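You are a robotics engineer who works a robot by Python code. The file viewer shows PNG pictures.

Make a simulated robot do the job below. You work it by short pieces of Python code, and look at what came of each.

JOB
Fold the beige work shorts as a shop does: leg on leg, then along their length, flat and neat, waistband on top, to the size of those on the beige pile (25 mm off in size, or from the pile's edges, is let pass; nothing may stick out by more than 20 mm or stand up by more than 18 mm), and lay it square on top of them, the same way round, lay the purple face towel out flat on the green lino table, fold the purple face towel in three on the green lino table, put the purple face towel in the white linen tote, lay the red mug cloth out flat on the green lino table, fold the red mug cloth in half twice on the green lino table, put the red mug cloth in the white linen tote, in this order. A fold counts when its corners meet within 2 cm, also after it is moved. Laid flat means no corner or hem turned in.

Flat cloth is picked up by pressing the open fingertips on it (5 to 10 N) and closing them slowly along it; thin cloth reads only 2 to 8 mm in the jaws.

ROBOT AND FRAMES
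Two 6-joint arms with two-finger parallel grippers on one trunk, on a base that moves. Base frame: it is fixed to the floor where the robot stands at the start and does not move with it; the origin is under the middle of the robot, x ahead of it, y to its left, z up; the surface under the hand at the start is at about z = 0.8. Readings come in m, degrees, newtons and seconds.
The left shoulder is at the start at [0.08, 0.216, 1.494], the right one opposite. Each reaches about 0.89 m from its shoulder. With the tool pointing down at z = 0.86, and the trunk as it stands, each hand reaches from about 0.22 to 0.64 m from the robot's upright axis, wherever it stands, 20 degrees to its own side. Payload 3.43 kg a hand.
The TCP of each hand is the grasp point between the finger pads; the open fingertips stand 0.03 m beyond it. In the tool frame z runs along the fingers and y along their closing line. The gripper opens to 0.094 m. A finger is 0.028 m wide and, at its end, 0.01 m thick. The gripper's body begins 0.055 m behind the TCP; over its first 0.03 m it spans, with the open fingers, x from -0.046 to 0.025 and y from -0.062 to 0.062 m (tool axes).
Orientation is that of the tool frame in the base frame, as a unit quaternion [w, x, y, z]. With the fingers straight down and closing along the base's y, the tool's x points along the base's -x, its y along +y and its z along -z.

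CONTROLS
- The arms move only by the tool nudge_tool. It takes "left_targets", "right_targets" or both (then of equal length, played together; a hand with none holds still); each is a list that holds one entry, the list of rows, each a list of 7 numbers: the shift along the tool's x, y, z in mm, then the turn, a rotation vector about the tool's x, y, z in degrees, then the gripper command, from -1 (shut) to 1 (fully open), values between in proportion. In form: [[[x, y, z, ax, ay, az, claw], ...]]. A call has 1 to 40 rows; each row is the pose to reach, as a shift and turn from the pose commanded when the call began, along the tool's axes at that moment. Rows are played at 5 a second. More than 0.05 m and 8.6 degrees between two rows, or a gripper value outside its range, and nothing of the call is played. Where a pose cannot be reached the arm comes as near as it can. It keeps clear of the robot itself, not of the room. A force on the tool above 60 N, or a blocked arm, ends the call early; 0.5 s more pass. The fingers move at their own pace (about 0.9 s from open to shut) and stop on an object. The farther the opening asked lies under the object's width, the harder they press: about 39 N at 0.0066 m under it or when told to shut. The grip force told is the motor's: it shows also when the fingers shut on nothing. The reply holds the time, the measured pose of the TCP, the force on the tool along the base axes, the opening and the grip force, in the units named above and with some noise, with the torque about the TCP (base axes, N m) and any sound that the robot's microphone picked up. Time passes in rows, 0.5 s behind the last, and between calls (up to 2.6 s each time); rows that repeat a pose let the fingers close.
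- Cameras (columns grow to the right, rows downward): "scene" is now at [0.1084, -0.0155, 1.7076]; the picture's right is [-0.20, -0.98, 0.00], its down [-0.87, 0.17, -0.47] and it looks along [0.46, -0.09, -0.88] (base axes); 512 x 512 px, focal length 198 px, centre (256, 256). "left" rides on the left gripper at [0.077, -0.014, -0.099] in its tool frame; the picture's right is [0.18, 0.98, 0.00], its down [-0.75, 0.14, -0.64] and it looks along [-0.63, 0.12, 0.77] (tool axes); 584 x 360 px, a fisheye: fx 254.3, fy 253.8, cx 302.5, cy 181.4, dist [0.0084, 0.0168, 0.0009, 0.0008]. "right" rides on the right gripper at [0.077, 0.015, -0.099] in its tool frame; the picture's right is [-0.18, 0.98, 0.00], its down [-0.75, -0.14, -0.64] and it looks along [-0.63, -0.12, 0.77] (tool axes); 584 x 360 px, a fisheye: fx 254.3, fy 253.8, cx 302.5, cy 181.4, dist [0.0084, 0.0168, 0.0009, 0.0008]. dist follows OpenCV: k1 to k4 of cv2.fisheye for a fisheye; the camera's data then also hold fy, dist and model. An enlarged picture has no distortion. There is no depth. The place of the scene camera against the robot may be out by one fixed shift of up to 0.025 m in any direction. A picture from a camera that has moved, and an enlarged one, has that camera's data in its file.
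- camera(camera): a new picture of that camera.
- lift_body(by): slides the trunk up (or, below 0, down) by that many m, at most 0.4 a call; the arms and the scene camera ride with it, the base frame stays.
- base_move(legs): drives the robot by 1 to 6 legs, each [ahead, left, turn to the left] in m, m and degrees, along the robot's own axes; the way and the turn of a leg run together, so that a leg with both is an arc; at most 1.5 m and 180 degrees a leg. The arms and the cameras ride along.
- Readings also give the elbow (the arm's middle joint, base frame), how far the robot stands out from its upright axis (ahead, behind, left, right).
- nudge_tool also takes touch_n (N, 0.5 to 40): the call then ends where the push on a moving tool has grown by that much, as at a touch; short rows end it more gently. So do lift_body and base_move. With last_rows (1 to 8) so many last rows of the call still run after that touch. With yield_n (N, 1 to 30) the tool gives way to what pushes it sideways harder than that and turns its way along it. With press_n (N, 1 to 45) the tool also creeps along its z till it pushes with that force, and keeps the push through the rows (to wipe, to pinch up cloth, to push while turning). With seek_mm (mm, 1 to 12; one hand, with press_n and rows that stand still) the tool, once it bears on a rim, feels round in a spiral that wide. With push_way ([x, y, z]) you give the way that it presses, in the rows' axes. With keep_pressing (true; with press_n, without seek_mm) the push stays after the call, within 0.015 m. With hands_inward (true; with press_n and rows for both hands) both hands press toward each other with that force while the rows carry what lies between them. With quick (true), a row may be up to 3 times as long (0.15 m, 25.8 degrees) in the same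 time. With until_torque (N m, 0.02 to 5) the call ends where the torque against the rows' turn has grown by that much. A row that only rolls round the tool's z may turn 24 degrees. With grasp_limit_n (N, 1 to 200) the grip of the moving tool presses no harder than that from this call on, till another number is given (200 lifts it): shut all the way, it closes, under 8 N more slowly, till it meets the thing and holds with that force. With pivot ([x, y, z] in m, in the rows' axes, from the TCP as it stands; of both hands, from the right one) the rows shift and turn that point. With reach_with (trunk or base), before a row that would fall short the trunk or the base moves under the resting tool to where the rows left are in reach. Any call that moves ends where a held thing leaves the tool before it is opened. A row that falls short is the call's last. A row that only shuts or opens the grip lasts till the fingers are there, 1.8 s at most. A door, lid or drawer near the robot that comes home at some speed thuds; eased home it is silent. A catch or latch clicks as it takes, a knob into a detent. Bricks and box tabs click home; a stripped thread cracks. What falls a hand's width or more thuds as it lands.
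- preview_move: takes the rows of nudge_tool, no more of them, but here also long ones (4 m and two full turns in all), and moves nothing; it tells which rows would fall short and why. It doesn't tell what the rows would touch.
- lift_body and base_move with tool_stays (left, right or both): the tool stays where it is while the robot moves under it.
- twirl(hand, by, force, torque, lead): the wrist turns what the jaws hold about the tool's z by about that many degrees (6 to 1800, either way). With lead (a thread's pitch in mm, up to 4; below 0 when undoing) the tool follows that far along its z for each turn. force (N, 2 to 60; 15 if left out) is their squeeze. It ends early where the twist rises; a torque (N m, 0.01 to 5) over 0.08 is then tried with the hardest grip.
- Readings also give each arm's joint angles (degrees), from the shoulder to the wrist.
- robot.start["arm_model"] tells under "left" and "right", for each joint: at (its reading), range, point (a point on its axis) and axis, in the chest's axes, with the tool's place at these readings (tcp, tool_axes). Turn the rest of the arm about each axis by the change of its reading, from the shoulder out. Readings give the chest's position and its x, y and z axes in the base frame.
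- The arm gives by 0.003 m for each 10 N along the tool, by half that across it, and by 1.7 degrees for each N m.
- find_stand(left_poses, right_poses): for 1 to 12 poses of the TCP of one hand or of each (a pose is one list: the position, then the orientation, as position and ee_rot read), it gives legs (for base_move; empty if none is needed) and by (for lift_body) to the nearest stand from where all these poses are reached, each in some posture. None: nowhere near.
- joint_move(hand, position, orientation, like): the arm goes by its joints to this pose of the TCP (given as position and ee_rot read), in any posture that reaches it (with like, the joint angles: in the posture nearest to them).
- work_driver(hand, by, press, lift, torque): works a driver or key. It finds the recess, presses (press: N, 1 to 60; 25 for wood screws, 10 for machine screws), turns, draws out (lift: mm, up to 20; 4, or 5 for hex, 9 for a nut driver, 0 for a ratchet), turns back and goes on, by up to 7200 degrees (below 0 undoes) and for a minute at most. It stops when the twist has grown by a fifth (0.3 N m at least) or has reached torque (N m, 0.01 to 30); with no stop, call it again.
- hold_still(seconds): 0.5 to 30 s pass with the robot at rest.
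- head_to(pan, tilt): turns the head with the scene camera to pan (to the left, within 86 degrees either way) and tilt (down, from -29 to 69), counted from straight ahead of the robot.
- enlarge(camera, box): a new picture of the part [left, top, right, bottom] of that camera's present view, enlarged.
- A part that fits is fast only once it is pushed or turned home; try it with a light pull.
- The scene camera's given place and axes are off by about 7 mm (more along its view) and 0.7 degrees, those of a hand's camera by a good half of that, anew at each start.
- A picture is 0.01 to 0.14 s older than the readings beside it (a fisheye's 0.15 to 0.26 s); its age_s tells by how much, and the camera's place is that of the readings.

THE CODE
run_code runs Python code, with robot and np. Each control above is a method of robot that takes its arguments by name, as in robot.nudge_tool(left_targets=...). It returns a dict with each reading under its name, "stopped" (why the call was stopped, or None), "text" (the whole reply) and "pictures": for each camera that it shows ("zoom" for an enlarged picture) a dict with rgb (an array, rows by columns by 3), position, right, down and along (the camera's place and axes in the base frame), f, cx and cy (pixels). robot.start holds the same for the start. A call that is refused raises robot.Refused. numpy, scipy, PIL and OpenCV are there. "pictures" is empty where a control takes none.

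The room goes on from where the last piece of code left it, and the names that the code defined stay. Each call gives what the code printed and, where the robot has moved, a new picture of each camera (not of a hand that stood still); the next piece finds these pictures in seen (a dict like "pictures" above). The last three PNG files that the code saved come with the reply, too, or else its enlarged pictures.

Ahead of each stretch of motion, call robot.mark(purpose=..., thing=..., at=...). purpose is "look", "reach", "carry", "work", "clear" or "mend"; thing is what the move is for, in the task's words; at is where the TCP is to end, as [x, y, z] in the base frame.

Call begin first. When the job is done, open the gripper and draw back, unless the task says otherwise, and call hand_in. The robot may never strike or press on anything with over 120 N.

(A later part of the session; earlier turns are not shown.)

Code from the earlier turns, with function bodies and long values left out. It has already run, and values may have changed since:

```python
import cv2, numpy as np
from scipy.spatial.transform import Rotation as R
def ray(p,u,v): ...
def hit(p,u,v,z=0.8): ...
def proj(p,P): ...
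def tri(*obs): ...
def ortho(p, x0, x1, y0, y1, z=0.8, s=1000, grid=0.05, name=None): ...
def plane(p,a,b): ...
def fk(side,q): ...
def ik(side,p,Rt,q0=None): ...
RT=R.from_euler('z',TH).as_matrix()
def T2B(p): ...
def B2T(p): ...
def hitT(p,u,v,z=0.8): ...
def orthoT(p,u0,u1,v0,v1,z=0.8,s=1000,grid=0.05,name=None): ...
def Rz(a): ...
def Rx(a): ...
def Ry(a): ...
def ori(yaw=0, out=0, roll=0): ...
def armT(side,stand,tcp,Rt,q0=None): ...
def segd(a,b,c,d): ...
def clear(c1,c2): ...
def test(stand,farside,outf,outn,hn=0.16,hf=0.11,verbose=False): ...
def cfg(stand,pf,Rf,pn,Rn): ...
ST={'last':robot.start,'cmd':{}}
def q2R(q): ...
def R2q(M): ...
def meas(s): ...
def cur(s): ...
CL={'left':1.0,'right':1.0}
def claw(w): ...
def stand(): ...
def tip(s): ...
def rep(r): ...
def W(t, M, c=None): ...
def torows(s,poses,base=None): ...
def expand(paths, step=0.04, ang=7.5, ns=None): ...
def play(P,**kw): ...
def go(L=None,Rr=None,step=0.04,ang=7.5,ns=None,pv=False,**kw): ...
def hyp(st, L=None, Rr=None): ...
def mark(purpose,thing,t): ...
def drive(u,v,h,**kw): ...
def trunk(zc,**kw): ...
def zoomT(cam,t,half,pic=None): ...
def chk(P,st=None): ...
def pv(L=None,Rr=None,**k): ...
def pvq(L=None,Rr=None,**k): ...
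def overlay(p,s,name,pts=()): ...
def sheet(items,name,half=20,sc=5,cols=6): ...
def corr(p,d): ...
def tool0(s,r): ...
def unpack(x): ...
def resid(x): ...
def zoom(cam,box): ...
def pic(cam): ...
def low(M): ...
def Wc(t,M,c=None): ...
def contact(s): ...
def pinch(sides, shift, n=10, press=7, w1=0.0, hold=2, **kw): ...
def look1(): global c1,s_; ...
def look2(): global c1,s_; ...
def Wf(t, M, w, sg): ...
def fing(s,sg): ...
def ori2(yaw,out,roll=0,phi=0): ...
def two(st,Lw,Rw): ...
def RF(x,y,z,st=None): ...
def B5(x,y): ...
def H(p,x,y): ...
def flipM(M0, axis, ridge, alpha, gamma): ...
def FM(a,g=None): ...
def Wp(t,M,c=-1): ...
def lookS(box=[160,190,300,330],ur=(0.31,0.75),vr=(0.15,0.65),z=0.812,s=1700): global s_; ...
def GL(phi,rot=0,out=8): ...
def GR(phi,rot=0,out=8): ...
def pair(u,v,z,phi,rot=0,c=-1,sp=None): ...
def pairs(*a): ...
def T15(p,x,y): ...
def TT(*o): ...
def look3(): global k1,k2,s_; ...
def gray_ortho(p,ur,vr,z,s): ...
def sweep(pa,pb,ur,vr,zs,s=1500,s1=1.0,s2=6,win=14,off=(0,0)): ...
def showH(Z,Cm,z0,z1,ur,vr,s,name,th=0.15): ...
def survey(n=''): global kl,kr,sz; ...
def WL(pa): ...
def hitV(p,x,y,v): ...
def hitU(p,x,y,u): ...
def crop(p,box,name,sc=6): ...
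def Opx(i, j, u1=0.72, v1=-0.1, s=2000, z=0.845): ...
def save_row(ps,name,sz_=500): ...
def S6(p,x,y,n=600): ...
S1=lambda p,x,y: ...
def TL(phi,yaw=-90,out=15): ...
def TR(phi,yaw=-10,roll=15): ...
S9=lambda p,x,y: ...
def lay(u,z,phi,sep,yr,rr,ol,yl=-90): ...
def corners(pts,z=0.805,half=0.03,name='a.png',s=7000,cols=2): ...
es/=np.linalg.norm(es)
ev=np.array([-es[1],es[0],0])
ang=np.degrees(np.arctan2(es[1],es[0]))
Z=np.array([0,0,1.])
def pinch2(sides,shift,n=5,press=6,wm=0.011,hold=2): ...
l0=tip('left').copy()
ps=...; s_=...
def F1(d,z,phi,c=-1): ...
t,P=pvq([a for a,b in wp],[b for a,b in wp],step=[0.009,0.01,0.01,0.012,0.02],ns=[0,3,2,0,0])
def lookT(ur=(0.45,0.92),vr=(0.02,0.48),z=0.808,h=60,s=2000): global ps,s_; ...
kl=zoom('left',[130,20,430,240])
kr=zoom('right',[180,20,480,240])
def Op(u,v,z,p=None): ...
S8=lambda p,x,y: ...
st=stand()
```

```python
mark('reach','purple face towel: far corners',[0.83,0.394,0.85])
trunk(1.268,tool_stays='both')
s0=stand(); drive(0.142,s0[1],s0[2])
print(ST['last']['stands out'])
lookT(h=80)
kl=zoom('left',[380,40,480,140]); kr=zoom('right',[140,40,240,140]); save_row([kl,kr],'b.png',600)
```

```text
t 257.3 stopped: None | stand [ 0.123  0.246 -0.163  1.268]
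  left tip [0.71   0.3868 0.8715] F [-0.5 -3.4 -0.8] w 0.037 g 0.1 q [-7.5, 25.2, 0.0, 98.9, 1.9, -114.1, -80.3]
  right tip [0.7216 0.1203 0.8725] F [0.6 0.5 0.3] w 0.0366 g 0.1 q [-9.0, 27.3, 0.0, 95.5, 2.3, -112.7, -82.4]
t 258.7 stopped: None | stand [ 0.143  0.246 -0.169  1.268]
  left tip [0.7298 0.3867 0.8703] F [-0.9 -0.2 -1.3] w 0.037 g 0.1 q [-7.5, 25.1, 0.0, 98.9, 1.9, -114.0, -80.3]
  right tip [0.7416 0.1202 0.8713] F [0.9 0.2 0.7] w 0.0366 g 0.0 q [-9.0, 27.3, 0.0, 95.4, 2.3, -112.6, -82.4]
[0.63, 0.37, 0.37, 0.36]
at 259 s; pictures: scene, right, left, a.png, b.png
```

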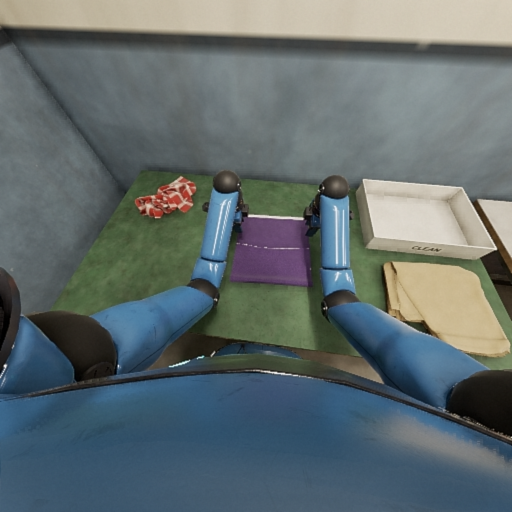

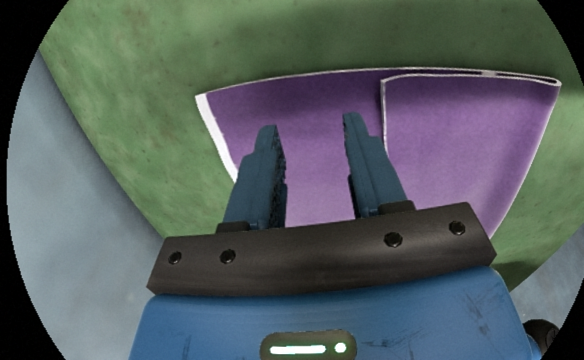

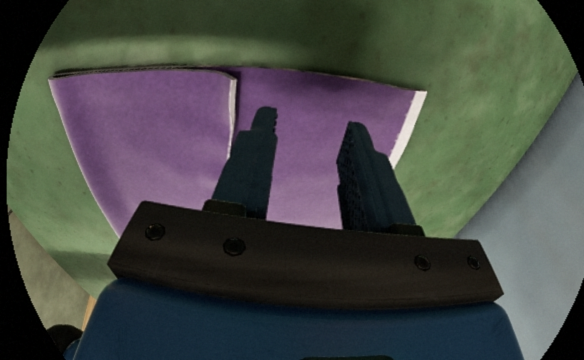

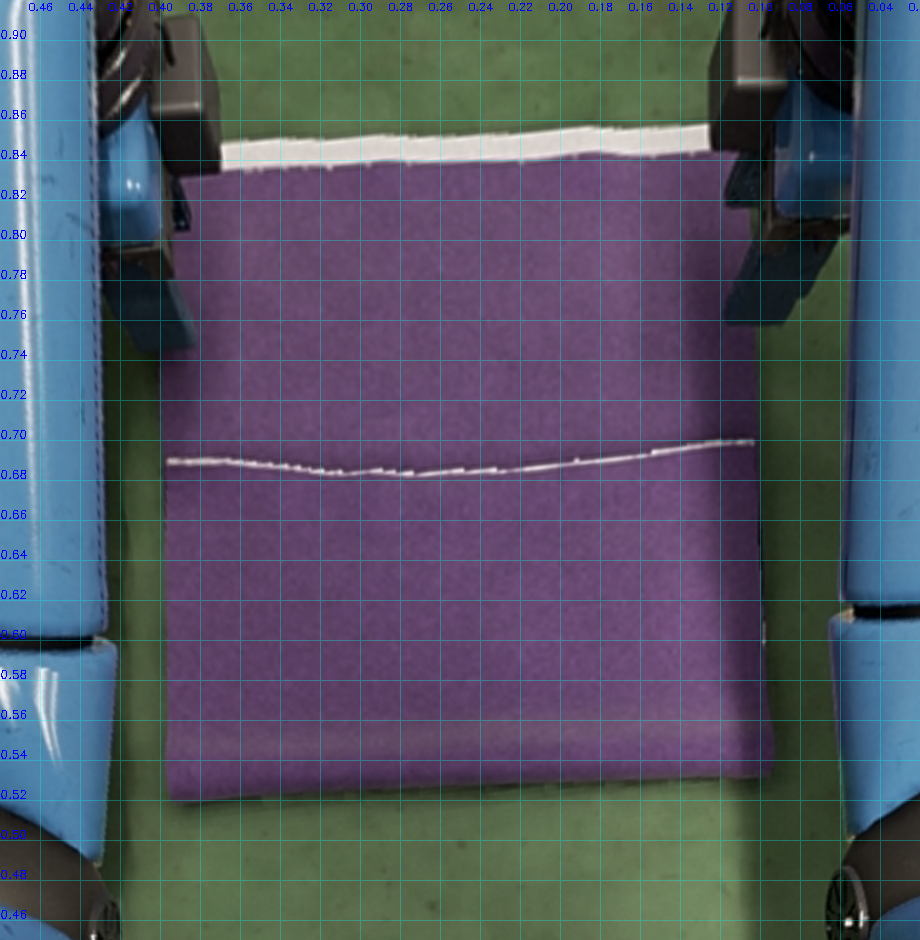

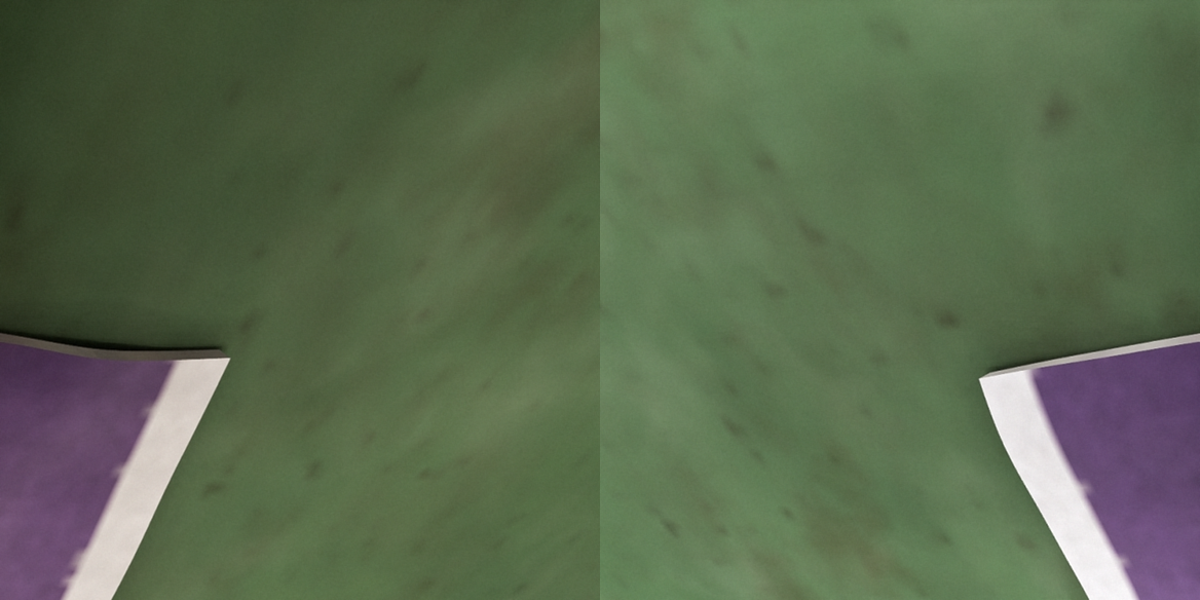

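```python
fl=hitT(*S6(kl,230,358),0.805); fr=hitT(*S6(kr,380,379),0.805); print(fl,fr)
FL=np.array([0.846,0.4075,0]);FR=np.array([0.859,0.1095,0])
w=0.038
Ml=GL(-4,ang,3); Mr=GR(-4,ang,3)
cl=FL-es*(w/2-0.005)-ev*0.0135; cr=FR-es*(w/2-0.005)+ev*0.0135
L=[W(cl-es*0.01+Z*0.848,GL(1,ang,3),claw(w)),W(cl+Z*0.820,Ml,claw(w))]
Rr=[W(cr-es*0.01+Z*0.848,GR(1,ang,3),claw(w)),W(cr+Z*0.820,Mr,claw(w))]
t,P=pvq(L,Rr,step=[0.028,0.016]); print(t,len(P['left'])); chk(P)
t2,_=pvq([W(cl+Z*0.799,Ml)],[W(cr+Z*0.799,Mr)]); print(t2)
if t.startswith('every') and t2.startswith('every'):
    play(P)
    kl=zoom('left',[230,40,390,200]); kr=zoom('right',[220,40,380,200]); save_row([kl,kr],'a.png',700)
    print(fing('left',-1),fing('left',1),fing('right',1),fing('right',-1))
```

```text
[0.8469 0.4095 0.805 ] [0.86  0.112 0.805]
every row is in reach 6
0 [  -7.   29.   91.    2. -112.  -81.] 0.0 [  -9.   32.   87.    3. -111.  -83.] 0.0 clear 0.178 elb 0.97 0.98
1 [  -6.   34.   82.    3. -110.  -81.] 0.0 [  -8.   36.   78.    3. -108.  -83.] 0.0 clear 0.179 elb 0.99 1.00
2 [  -6.   39.   72.    3. -107.  -82.] 0.0 [  -8.   42.   67.    3. -105.  -83.] 0.0 clear 0.180 elb 1.01 1.02
3 [  -5.   45.   60.    3. -104.  -82.] 0.0 [  -8.   48.   53.    3. -100.  -84.] 0.0 clear 0.181 elb 1.04 1.06
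4 [  -5.   48.   52.    3. -101.  -82.] 0.0 [ -7.  52.  43.   3. -97. -84.] 0.0 clear 0.181 elb 1.05 1.08
5 [ -5.  52.  41.   3. -97. -83.] 0.0 [ -7.  59.  27.   3. -89. -85.] 0.0 clear 0.181 elb 1.07 1.11
every row is in reach
t 260.5 stopped: None | stand [ 0.142  0.246 -0.163  1.268]
  left tip [0.8324 0.3935 0.8208] F [ 1.4 -0.4 -1.8] w 0.037 g 0.0 q [-4.9, 52.1, 0.0, 41.0, 3.5, -96.7, -82.8]
  right tip [0.8437 0.1228 0.8205] F [0.1 0.3 0.2] w 0.0366 g 0.0 q [-7.4, 58.7, 0.0, 27.7, 3.1, -90.0, -84.6]
   left joints allow a turn about the tool's z of: [90.0, -250.0] / right joints allow a turn about the tool's z of: [250.0, -80.0]
[0.8135 0.4068 0.8213] [0.8504 0.408  0.8188] [0.8259 0.1084 0.8211] [0.8624 0.1096 0.8186]
at 261 s; pictures: scene, right, left, a.png
```

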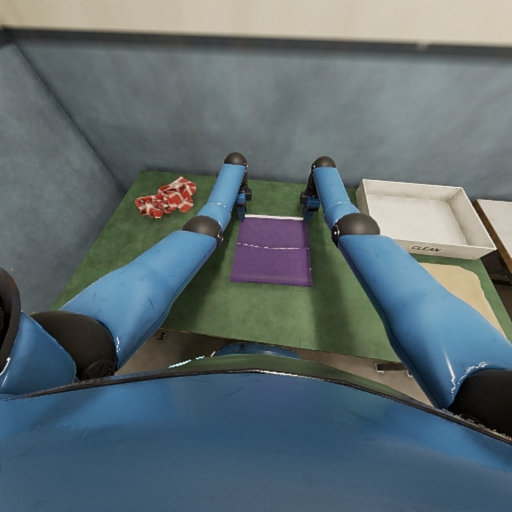

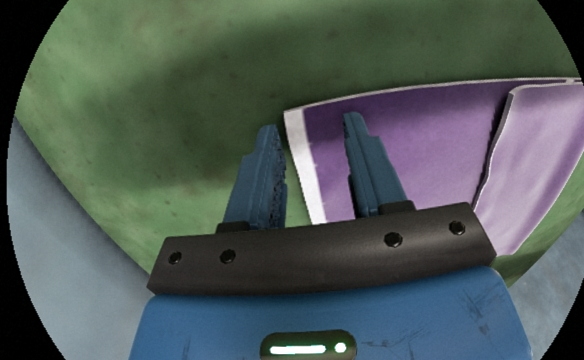

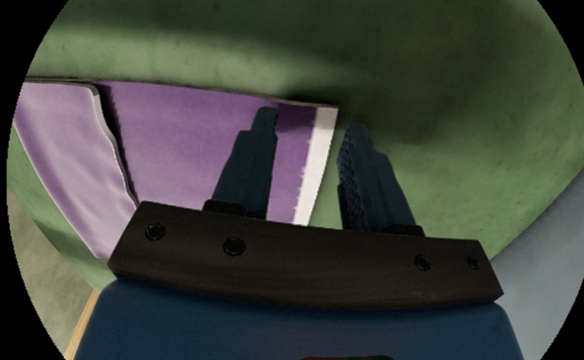

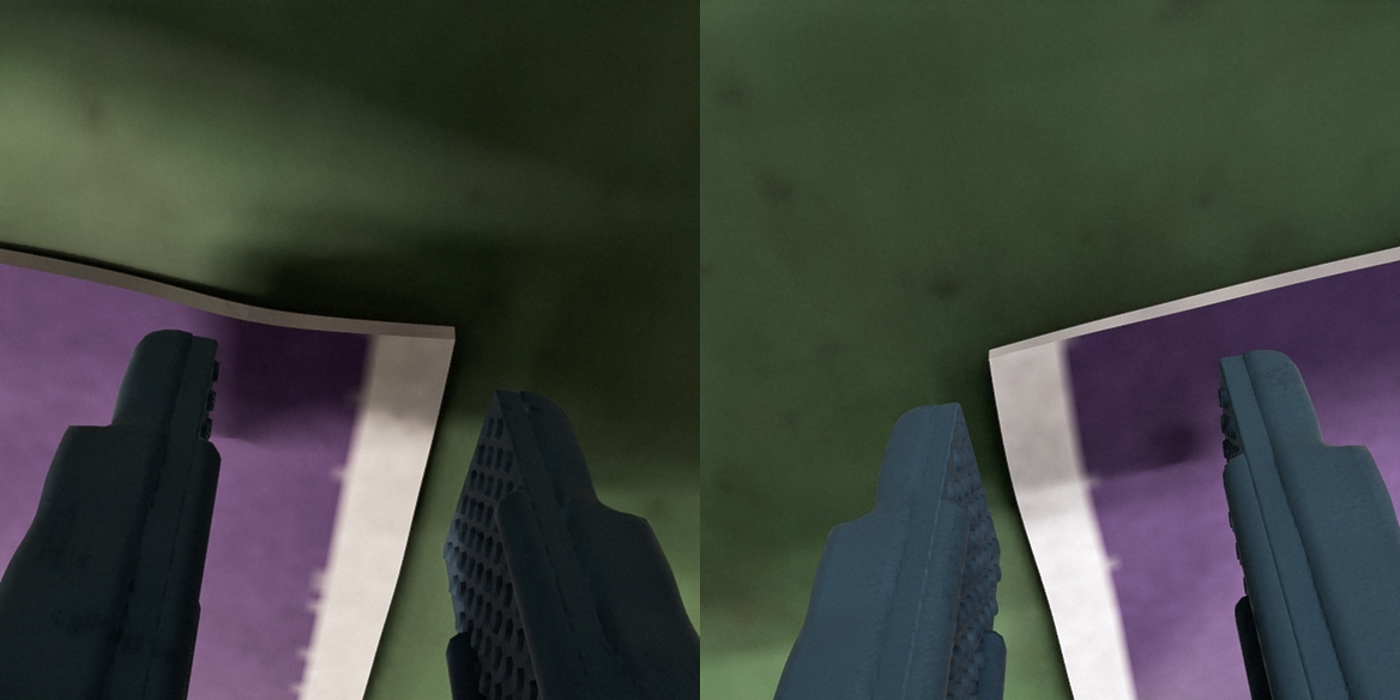

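```python
S7=lambda p,x,y:S6(p,x,y,700)
hl=[hitT(*S7(kl,*q),0.805) for q in ((453,340),(422,500))]; hr=[hitT(*S7(kr,*q),0.805) for q in ((290,360),(311,500))]
print(hl,hr)
gl=fing('left',1)[0]-max(h[0] for h in hl); gr=fing('right',-1)[0]-max(h[0] for h in hr); print(gl,gr)
cl2=cl+es*np.clip(0.0025-gl,-0.002,0.003); cr2=cr+es*np.clip(0.0025-gr,-0.002,0.003)
mark('work','purple face towel: second fold',cl2+Z*0.833)
go([W(cl2+Z*0.798,Ml,claw(0.037))],[W(cr2+Z*0.798,Mr,claw(0.037))],step=0.005,touch_n=6)
print(fing('left',-1),fing('left',1),fing('right',1),fing('right',-1))
CL['left']=CL['right']=claw(0.037)
pinch2(['left','right'],{'left':-16,'right':16})
kl=zoom('left',[230,40,390,200]); kr=zoom('right',[220,40,380,200]); save_row([kl,kr],'a.png',700)
```

```text
[array([0.8458, 0.4083, 0.805 ]), array([0.8495, 0.3795, 0.805 ])] [array([0.8584, 0.1115, 0.805 ]), array([0.8602, 0.1387, 0.805 ])]
0.0008287996442915002 0.002196398124809762
t 262.2 stopped: stopped in row 5 (left hand): the force on the tool changed by as much as was asked; the commanded pose now lies on the row's line, as far along as the tool got | stand [ 0.142  0.246 -0.169  1.269]
  left tip [0.833  0.3938 0.8027] F [-0.2 -0.4  1.7] w 0.037 g 0.0 q [-4.9, 53.1, 0.0, 35.6, 3.5, -92.3, -83.1]
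  right tip [0.8431 0.1225 0.8035] F [1.4 0.2 1.9] w 0.0366 g 0.1 q [-7.4, 65.1, 0.0, 11.0, 3.2, -79.8, -85.2]
   left joints allow a turn about the tool's z of: [90.0, -250.0] / right joints allow a turn about the tool's z of: [250.0, -80.0] / stopped in row 5 (left hand): the force on the tool changed by as much as was asked; the commanded pose now lies on the row's line, as far along as the tool got
[0.8141 0.4072 0.8032] [0.851  0.4083 0.8007] [0.8252 0.1082 0.8041] [0.8617 0.1094 0.8015]
t 263.8 stopped: None | stand [ 0.141  0.247 -0.169  1.269]
  left tip [0.826  0.3932 0.8024] F [ 1.2 -0.3  2.8] w 0.0191 g 0.1 q [-5.0, 50.8, 0.0, 40.0, 3.4, -94.3, -82.8]
  right tip [0.8387 0.1229 0.803 ] F [0.9 1.8 4.2] w 0.0195 g 0.3 q [-7.4, 69.5, 0.0, 1.2, 3.4, -74.4, -85.5]
   right hand out of reach, approached as far as the arm can: row 5 (row 5: joint 3 at its end (1 is at the shoulder); short by 0.002 m and 0.0 degrees) / left joints allow a turn about the tool's z of: [90.0, -250.0] / right joints allow a turn about the tool's z of: [250.0, -80.0]
at 264 s; pictures: scene, right, left, a.png
```

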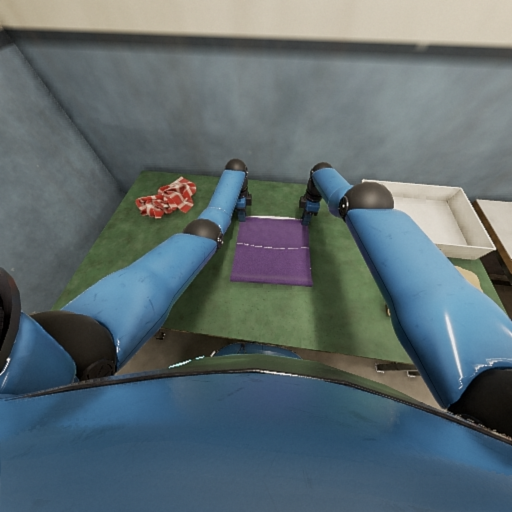

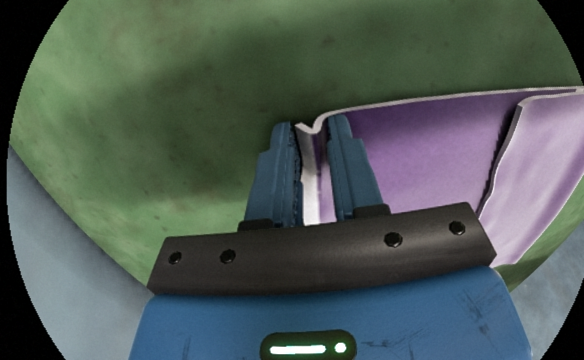

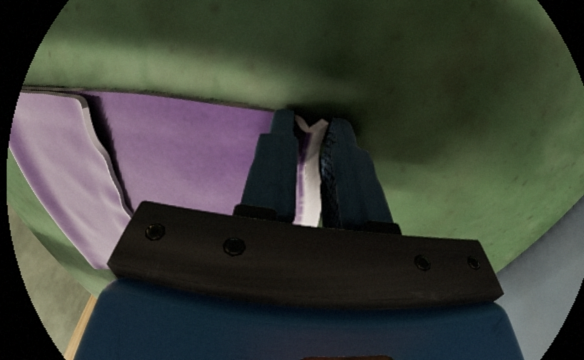

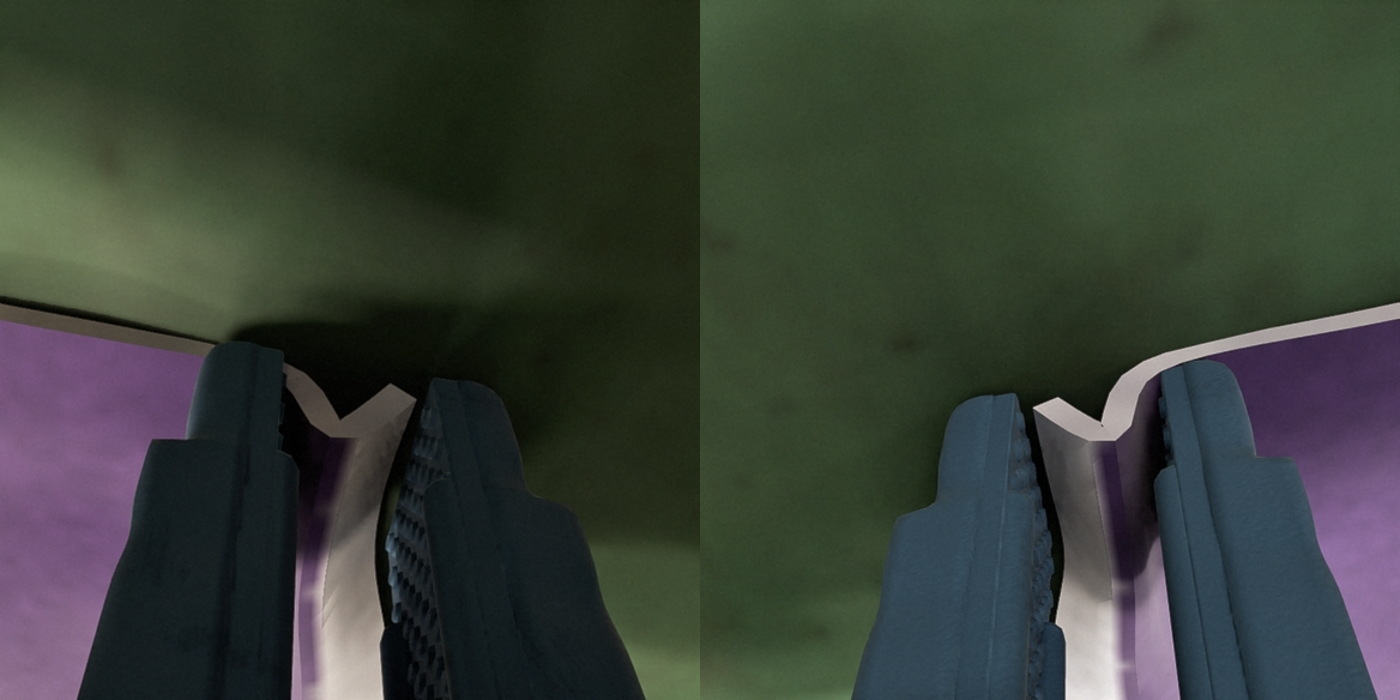

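```python
CL['left']=CL['right']=claw(0.019)
tl=tip('left');tr=tip('right')
L=[W(tl-es*0.004,Ml,claw(0.011)),W(tl-es*0.008,Ml,-1),W(tl-es*0.008,Ml,-1)]
Rr=[W(tr-es*0.005+Z*0.0003,Mr,claw(0.011)),W(tr-es*0.010+Z*0.0003,Mr,-1),W(tr-es*0.010+Z*0.0003,Mr,-1)]
go(L,Rr,ns=[1,1,3])
kl=zoom('left',[230,40,390,200]); kr=zoom('right',[220,40,380,200]); save_row([kl,kr],'a.png',700)
```

```text
t 264.5 stopped: None | stand [ 0.14   0.246 -0.171  1.269]
  left tip [0.8209 0.3933 0.8027] F [ 0.4 -2.   5.7] w 0.0083 g 1.3 q [-5.0, 49.6, 0.0, 42.3, 3.5, -95.7, -82.7]
  right tip [0.8379 0.1228 0.8033] F [-0.8  0.9  6.1] w 0.0096 g 1.6 q [-7.4, 69.5, 0.0, 1.1, 3.4, -74.4, -85.5]
   right hand out of reach, approached as far as the arm can: row 1 (row 1: joint 3 at its end (1 is at the shoulder); short by 0.006 m and 0.0 degrees) / left joints allow a turn about the tool's z of: [90.0, -250.0] / right joints allow a turn about the tool's z of: [250.0, -80.0]
at 265 s; pictures: scene, right, left, a.png
```

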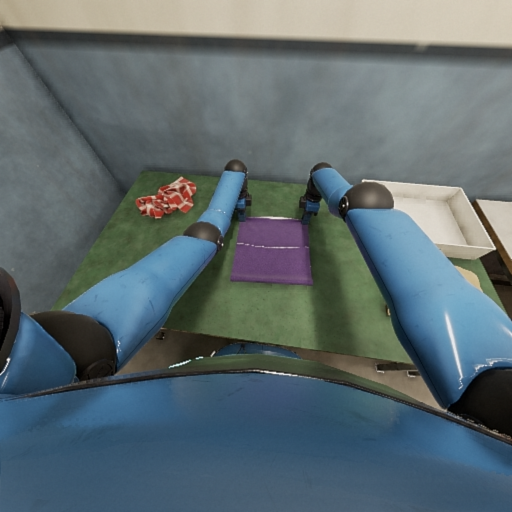

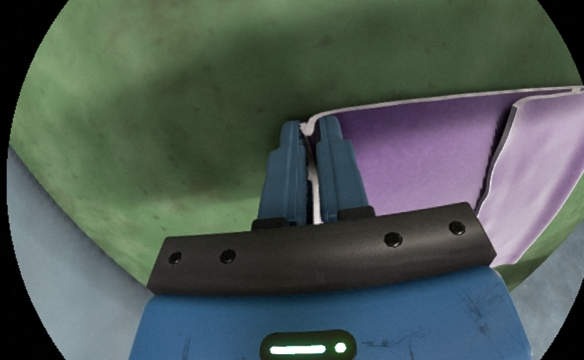

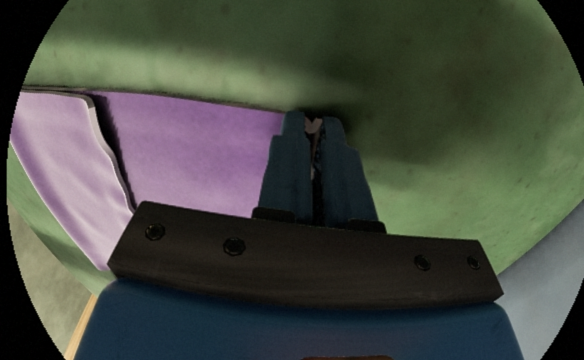

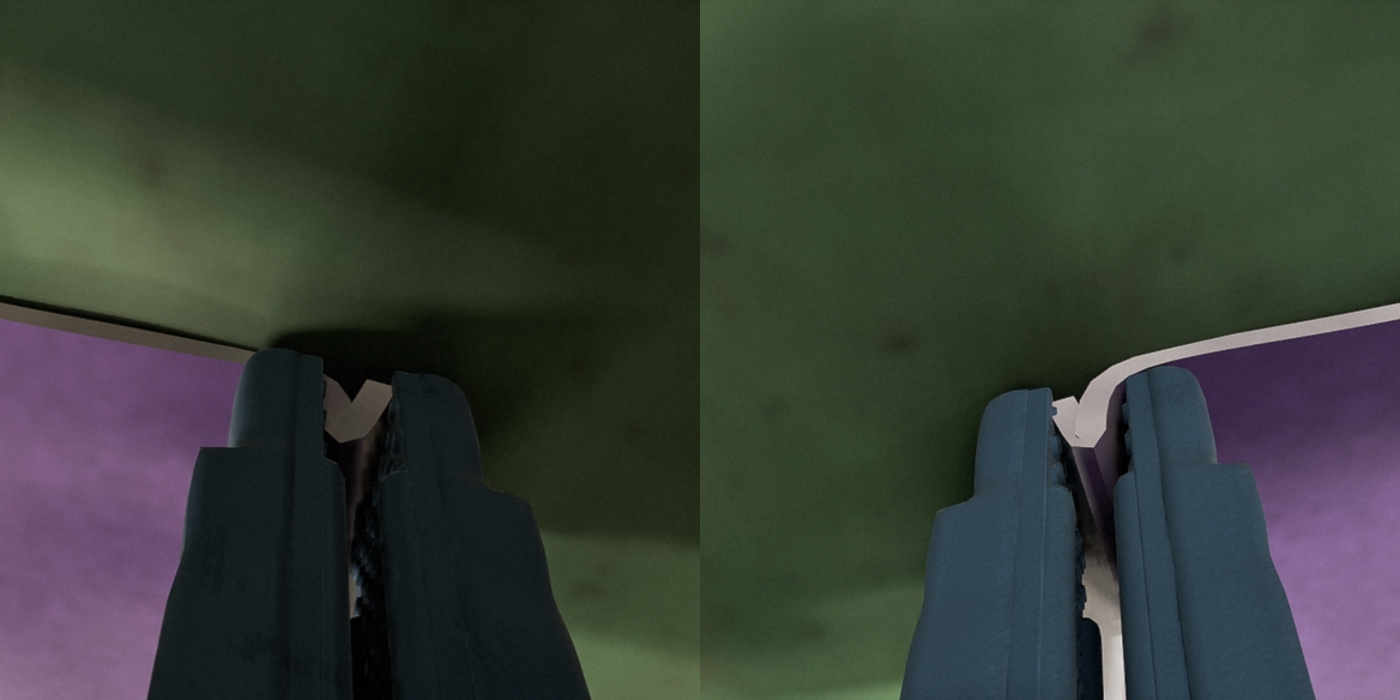

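```python
r=robot.nudge_tool(left_targets=[[[0,0,0,0,0,0,-1]]],right_targets=[[[0,0,0,0,0,0,-1]]]); ST['cmd']={}; CL['left']=CL['right']=-1; rep(r)
l0=tip('left').copy(); r0=tip('right').copy(); l0[2]=r0[2]=0
for d,z,phi in [(0.004,0.812,-4),(0.008,0.825,-2),(0.015,0.83,1)]:
    print(pvq(None,[W(r0-es*d+Z*z,GR(phi,ang,3),-1)],step=0.04)[0])
lookT(h=80)
```

```text
t 265.9 stopped: None | stand [ 0.14   0.246 -0.163  1.269]
  left tip [0.8208 0.3933 0.8028] F [ 0.7 -1.6  7.3] w 0.0043 g 38.3 q [-5.0, 49.4, 0.0, 42.7, 3.4, -95.7, -82.5]
  right tip [0.8382 0.123  0.8033] F [-0.4  0.8  4.4] w 0.0043 g 38.7 q [-7.5, 68.7, 0.0, 2.9, 3.3, -75.5, -85.3]
   left joints allow a turn about the tool's z of: [90.0, -250.0] / right joints allow a turn about the tool's z of: [250.0, -80.0]
right hand would fall short: row 1 (row 1: joint 3 at its end (1 is at the shoulder); short by 0.008 m and 0.0 degrees; another posture of the arm reaches the last pose; 
right hand would fall short: row 1 (row 1: joint 3 at its end (1 is at the shoulder); short by 0.023 m and 2.0 degrees; another posture of the arm reaches the last pose; 
right hand would fall short: row 1 (row 1: joint 3 at its end (1 is at the shoulder); short by 0.032 m and 5.0 degrees; another posture of the arm reaches the last pose;
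at 266 s; pictures: scene, right, left, a.png
```

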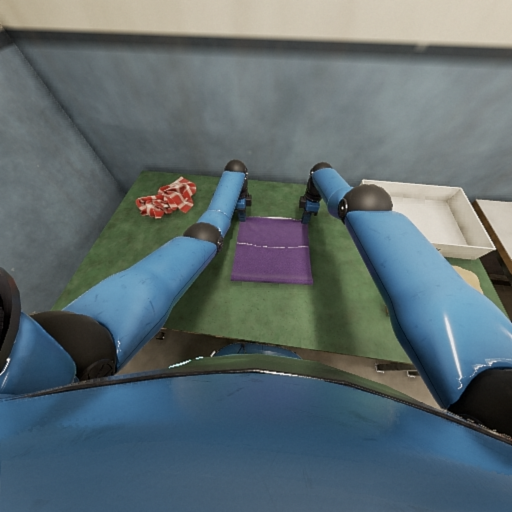

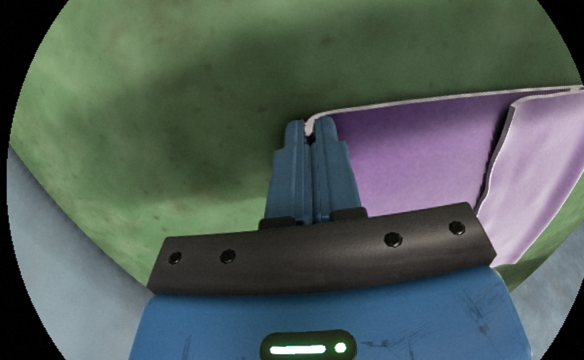

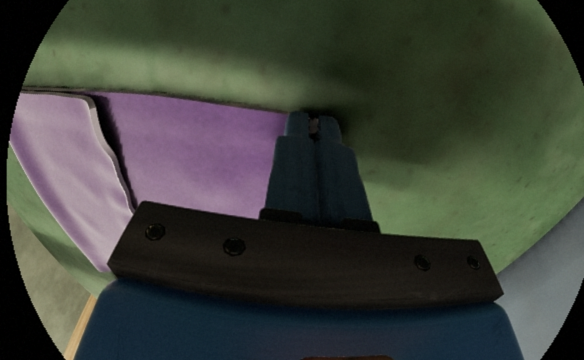

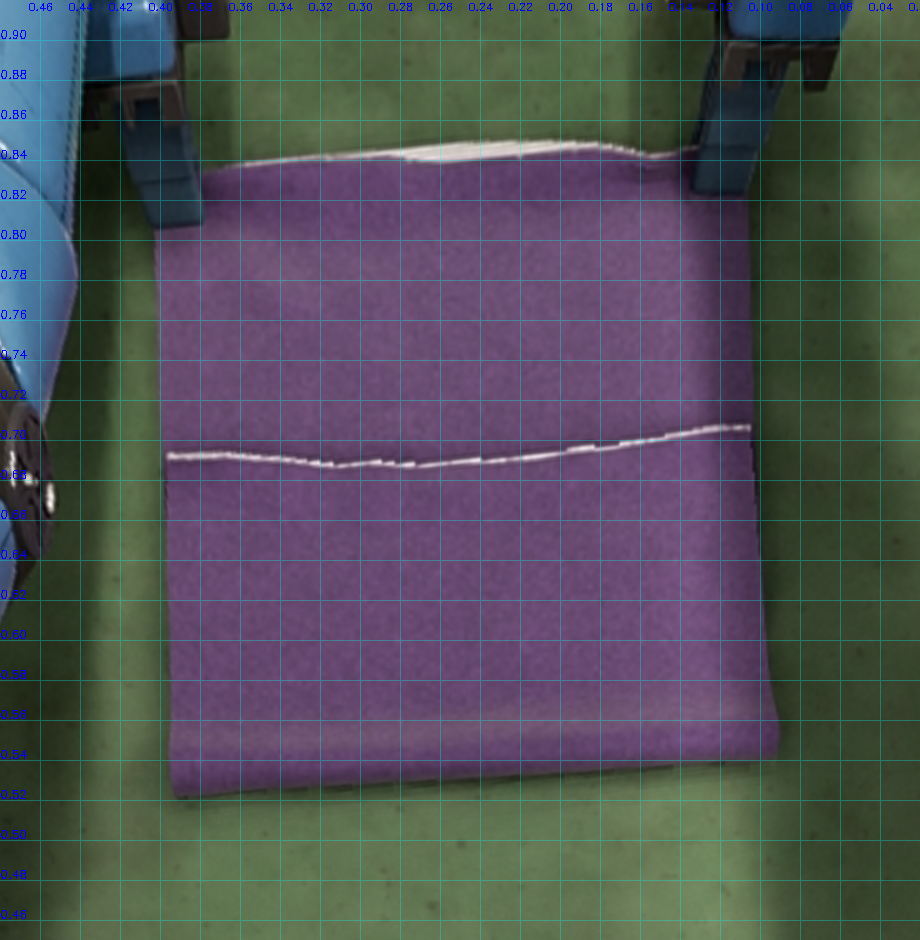

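```python
s2=stand().copy(); s2[3]+=0.02
q0=np.array(ST['last']['right_joint angles'])
tgt=W(r0-es*0.012+Z*0.828,GR(-2,ang,3),-1)
q1,e,_=armT('right',s2,*tgt[:2],q0=np.array([-7.5,50,0,40,3,-95,-85])); print(q1.round(1),e)
for t_ in np.linspace(0,1,7):
    a,b,_=fk('right',q0+(q1-q0)*t_); print((Rz(s2[2])@(a+0.03*b[:,2])+np.array([s2[0],s2[1],s2[3]])).round(4))
```

```text
[ -7.6  50.1   0.   42.4   3.2 -94.2 -84.1] 2.631286424905878e-13
[0.8374 0.1231 0.8228]
[0.8407 0.1238 0.8218]
[0.842  0.1242 0.8215]
[0.8412 0.1243 0.8221]
[0.8383 0.124  0.8233]
[0.8333 0.1235 0.8253]
[0.8263 0.1226 0.828 ]
at 266 s; pictures: none, as the robot has not moved
```

```python
mark('work','purple face towel: second fold',tgt[0])
trunk(stand()[3]+0.02)
qq=R.from_matrix(RT@tgt[1]).as_quat(); quat=[float(qq[3]),float(qq[0]),float(qq[1]),float(qq[2])]
try:
    r=robot.joint_move(hand='right',position=[float(x) for x in T2B(tgt[0])],orientation=quat,like=[float(x) for x in q1]); ST['cmd']={}; rep(r)
except robot.Refused as e: print('refused',e)
lookT(h=80)
kl=zoom('left',[10,20,380,240]); kr=zoom('right',[230,20,584,240]); save_row([kl,kr],'b.png',800)
```

```text
t 266.9 stopped: None | stand [ 0.142  0.246 -0.169  1.288]
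  left tip [0.8217 0.3932 0.8186] F [-0.2 -0.3 -0.2] w 0.0043 g 39.2 q [-5.0, 49.3, 0.0, 42.4, 3.4, -95.4, -82.6]
  right tip [0.839  0.1231 0.8198] F [0.5 0.4 0.7] w 0.0043 g 38.5 q [-7.5, 68.9, 0.0, 2.2, 3.3, -74.9, -85.4]
t 268.7 stopped: None | stand [ 0.142  0.246 -0.169  1.288]
  left tip [0.8217 0.3932 0.8189] F [ 0.2 -0.5 -0.1] w 0.0043 g 39.5 q [-5.0, 49.3, 0.0, 42.6, 3.4, -95.5, -82.6]
  right tip [0.8269 0.1223 0.8277] F [2.4 1.7 0.4] w 0.0043 g 39.2 q [-7.5, 49.6, 0.0, 43.7, 3.2, -95.0, -84.1]
at 269 s; pictures: scene, right, left, a.png, b.png
```

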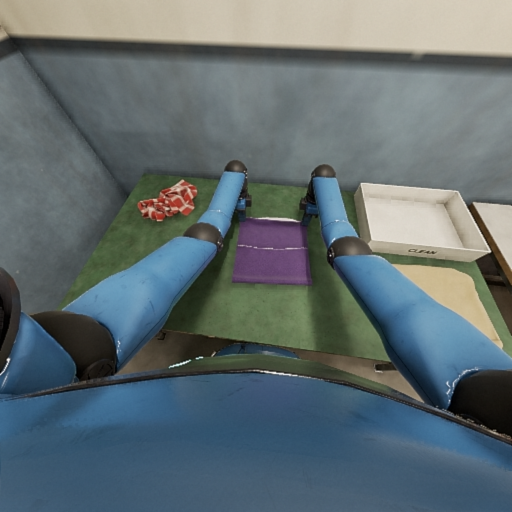

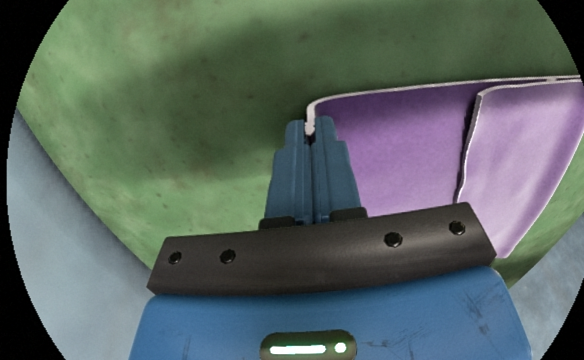

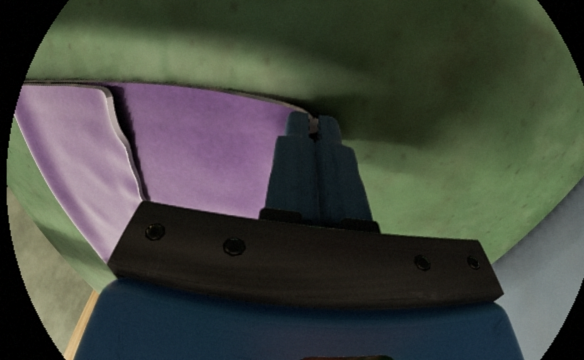

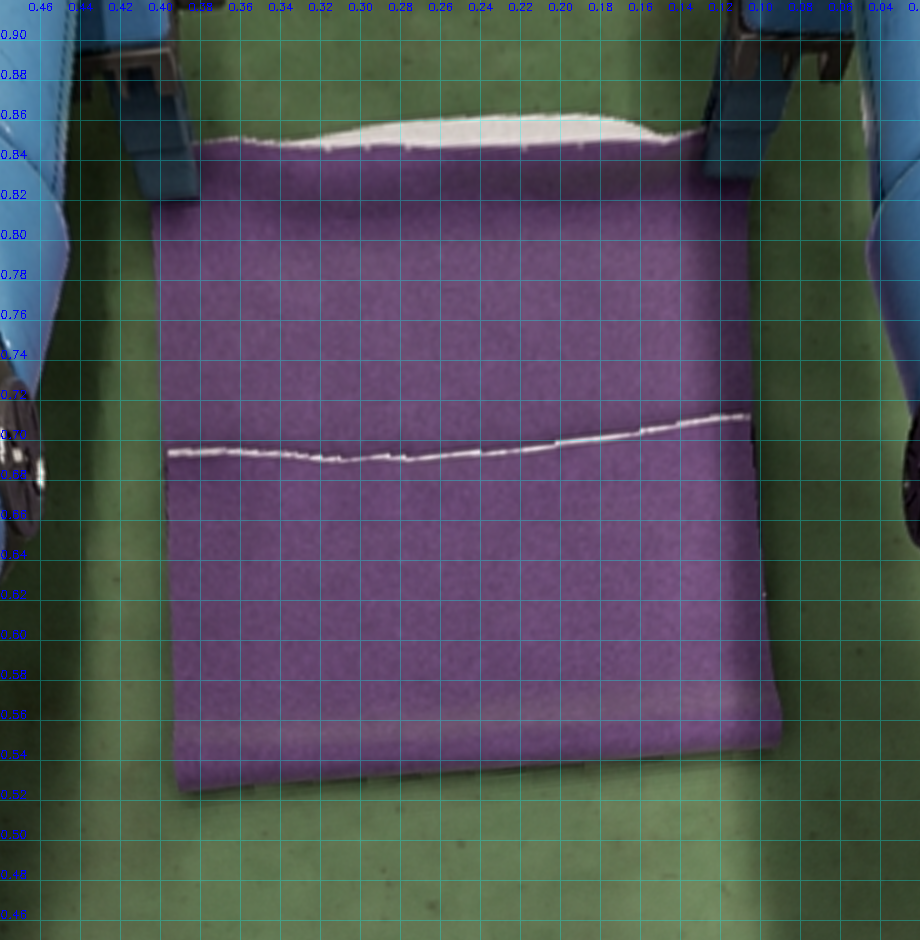

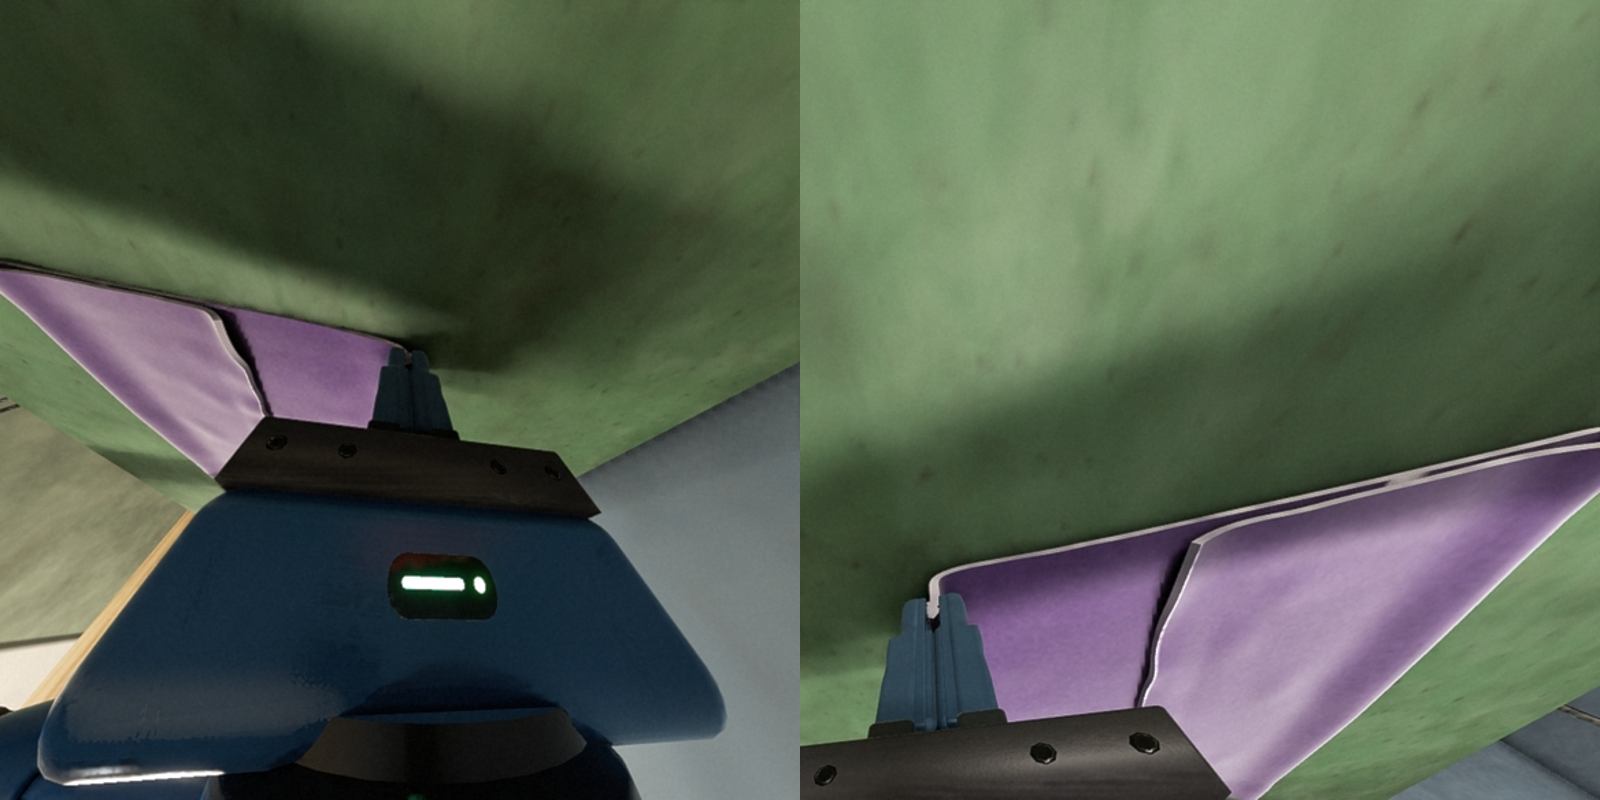

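```python
ang2=4.2; es=Rz(ang2)@np.array([1.,0,0]); ev=Rz(ang2)@np.array([0,1.,0])
lE=np.array([0.563,0.379,0]); rE=np.array([0.584,0.108,0])
def F2(d,z,phi,c=-1,dl=0,dr=0,a=None):
    a=ang2 if a is None else a
    return W(lE+es*d+ev*dl+Z*z,GL(phi,a,3),c),W(rE+es*d+ev*dr+Z*z,GR(phi,a,3),c)
wp=[F2(0.228,0.85,4,dl=-0.003,dr=-0.003,a=3),F2(0.19,0.888,12,dl=-0.002,dr=-0.002),F2(0.13,0.918,23),F2(0.07,0.895,21),F2(0.015,0.848,15)]
t,P=pvq([a for a,b in wp],[b for a,b in wp],step=[0.015,0.02,0.022,0.022,0.018]); print(t,len(P['left'])); 
if t.startswith('every'):
    mark('work','purple face towel: second fold',lE+es*0.01+Z*0.877)
    play(P)
    lookT(ur=(0.45,0.80),h=70,s=2200)
    kl=zoom('left',[200,20,480,240]); kr=zoom('right',[130,20,410,240]); save_row([kl,kr],'b.png',800)
```

```text
every row is in reach 18
t 272.9 stopped: None | stand [ 0.142  0.246 -0.163  1.288]
  left tip [0.5774 0.3809 0.8486] F [-1.  -0.7 -0.9] w 0.004 g 38.8 q [-13.6, -2.6, 0.0, 127.5, -1.5, -109.6, -73.2]
  right tip [0.5986 0.1096 0.8482] F [3.2 1.8 0.1] w 0.0043 g 39.0 q [-11.4, 0.7, 0.0, 123.8, 1.0, -109.3, -82.8]
   left joints allow a turn about the tool's z of: [90.0, -240.0] / right joints allow a turn about the tool's z of: [250.0, -90.0]
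at 273 s; pictures: scene, right, left, a.png, b.png
```

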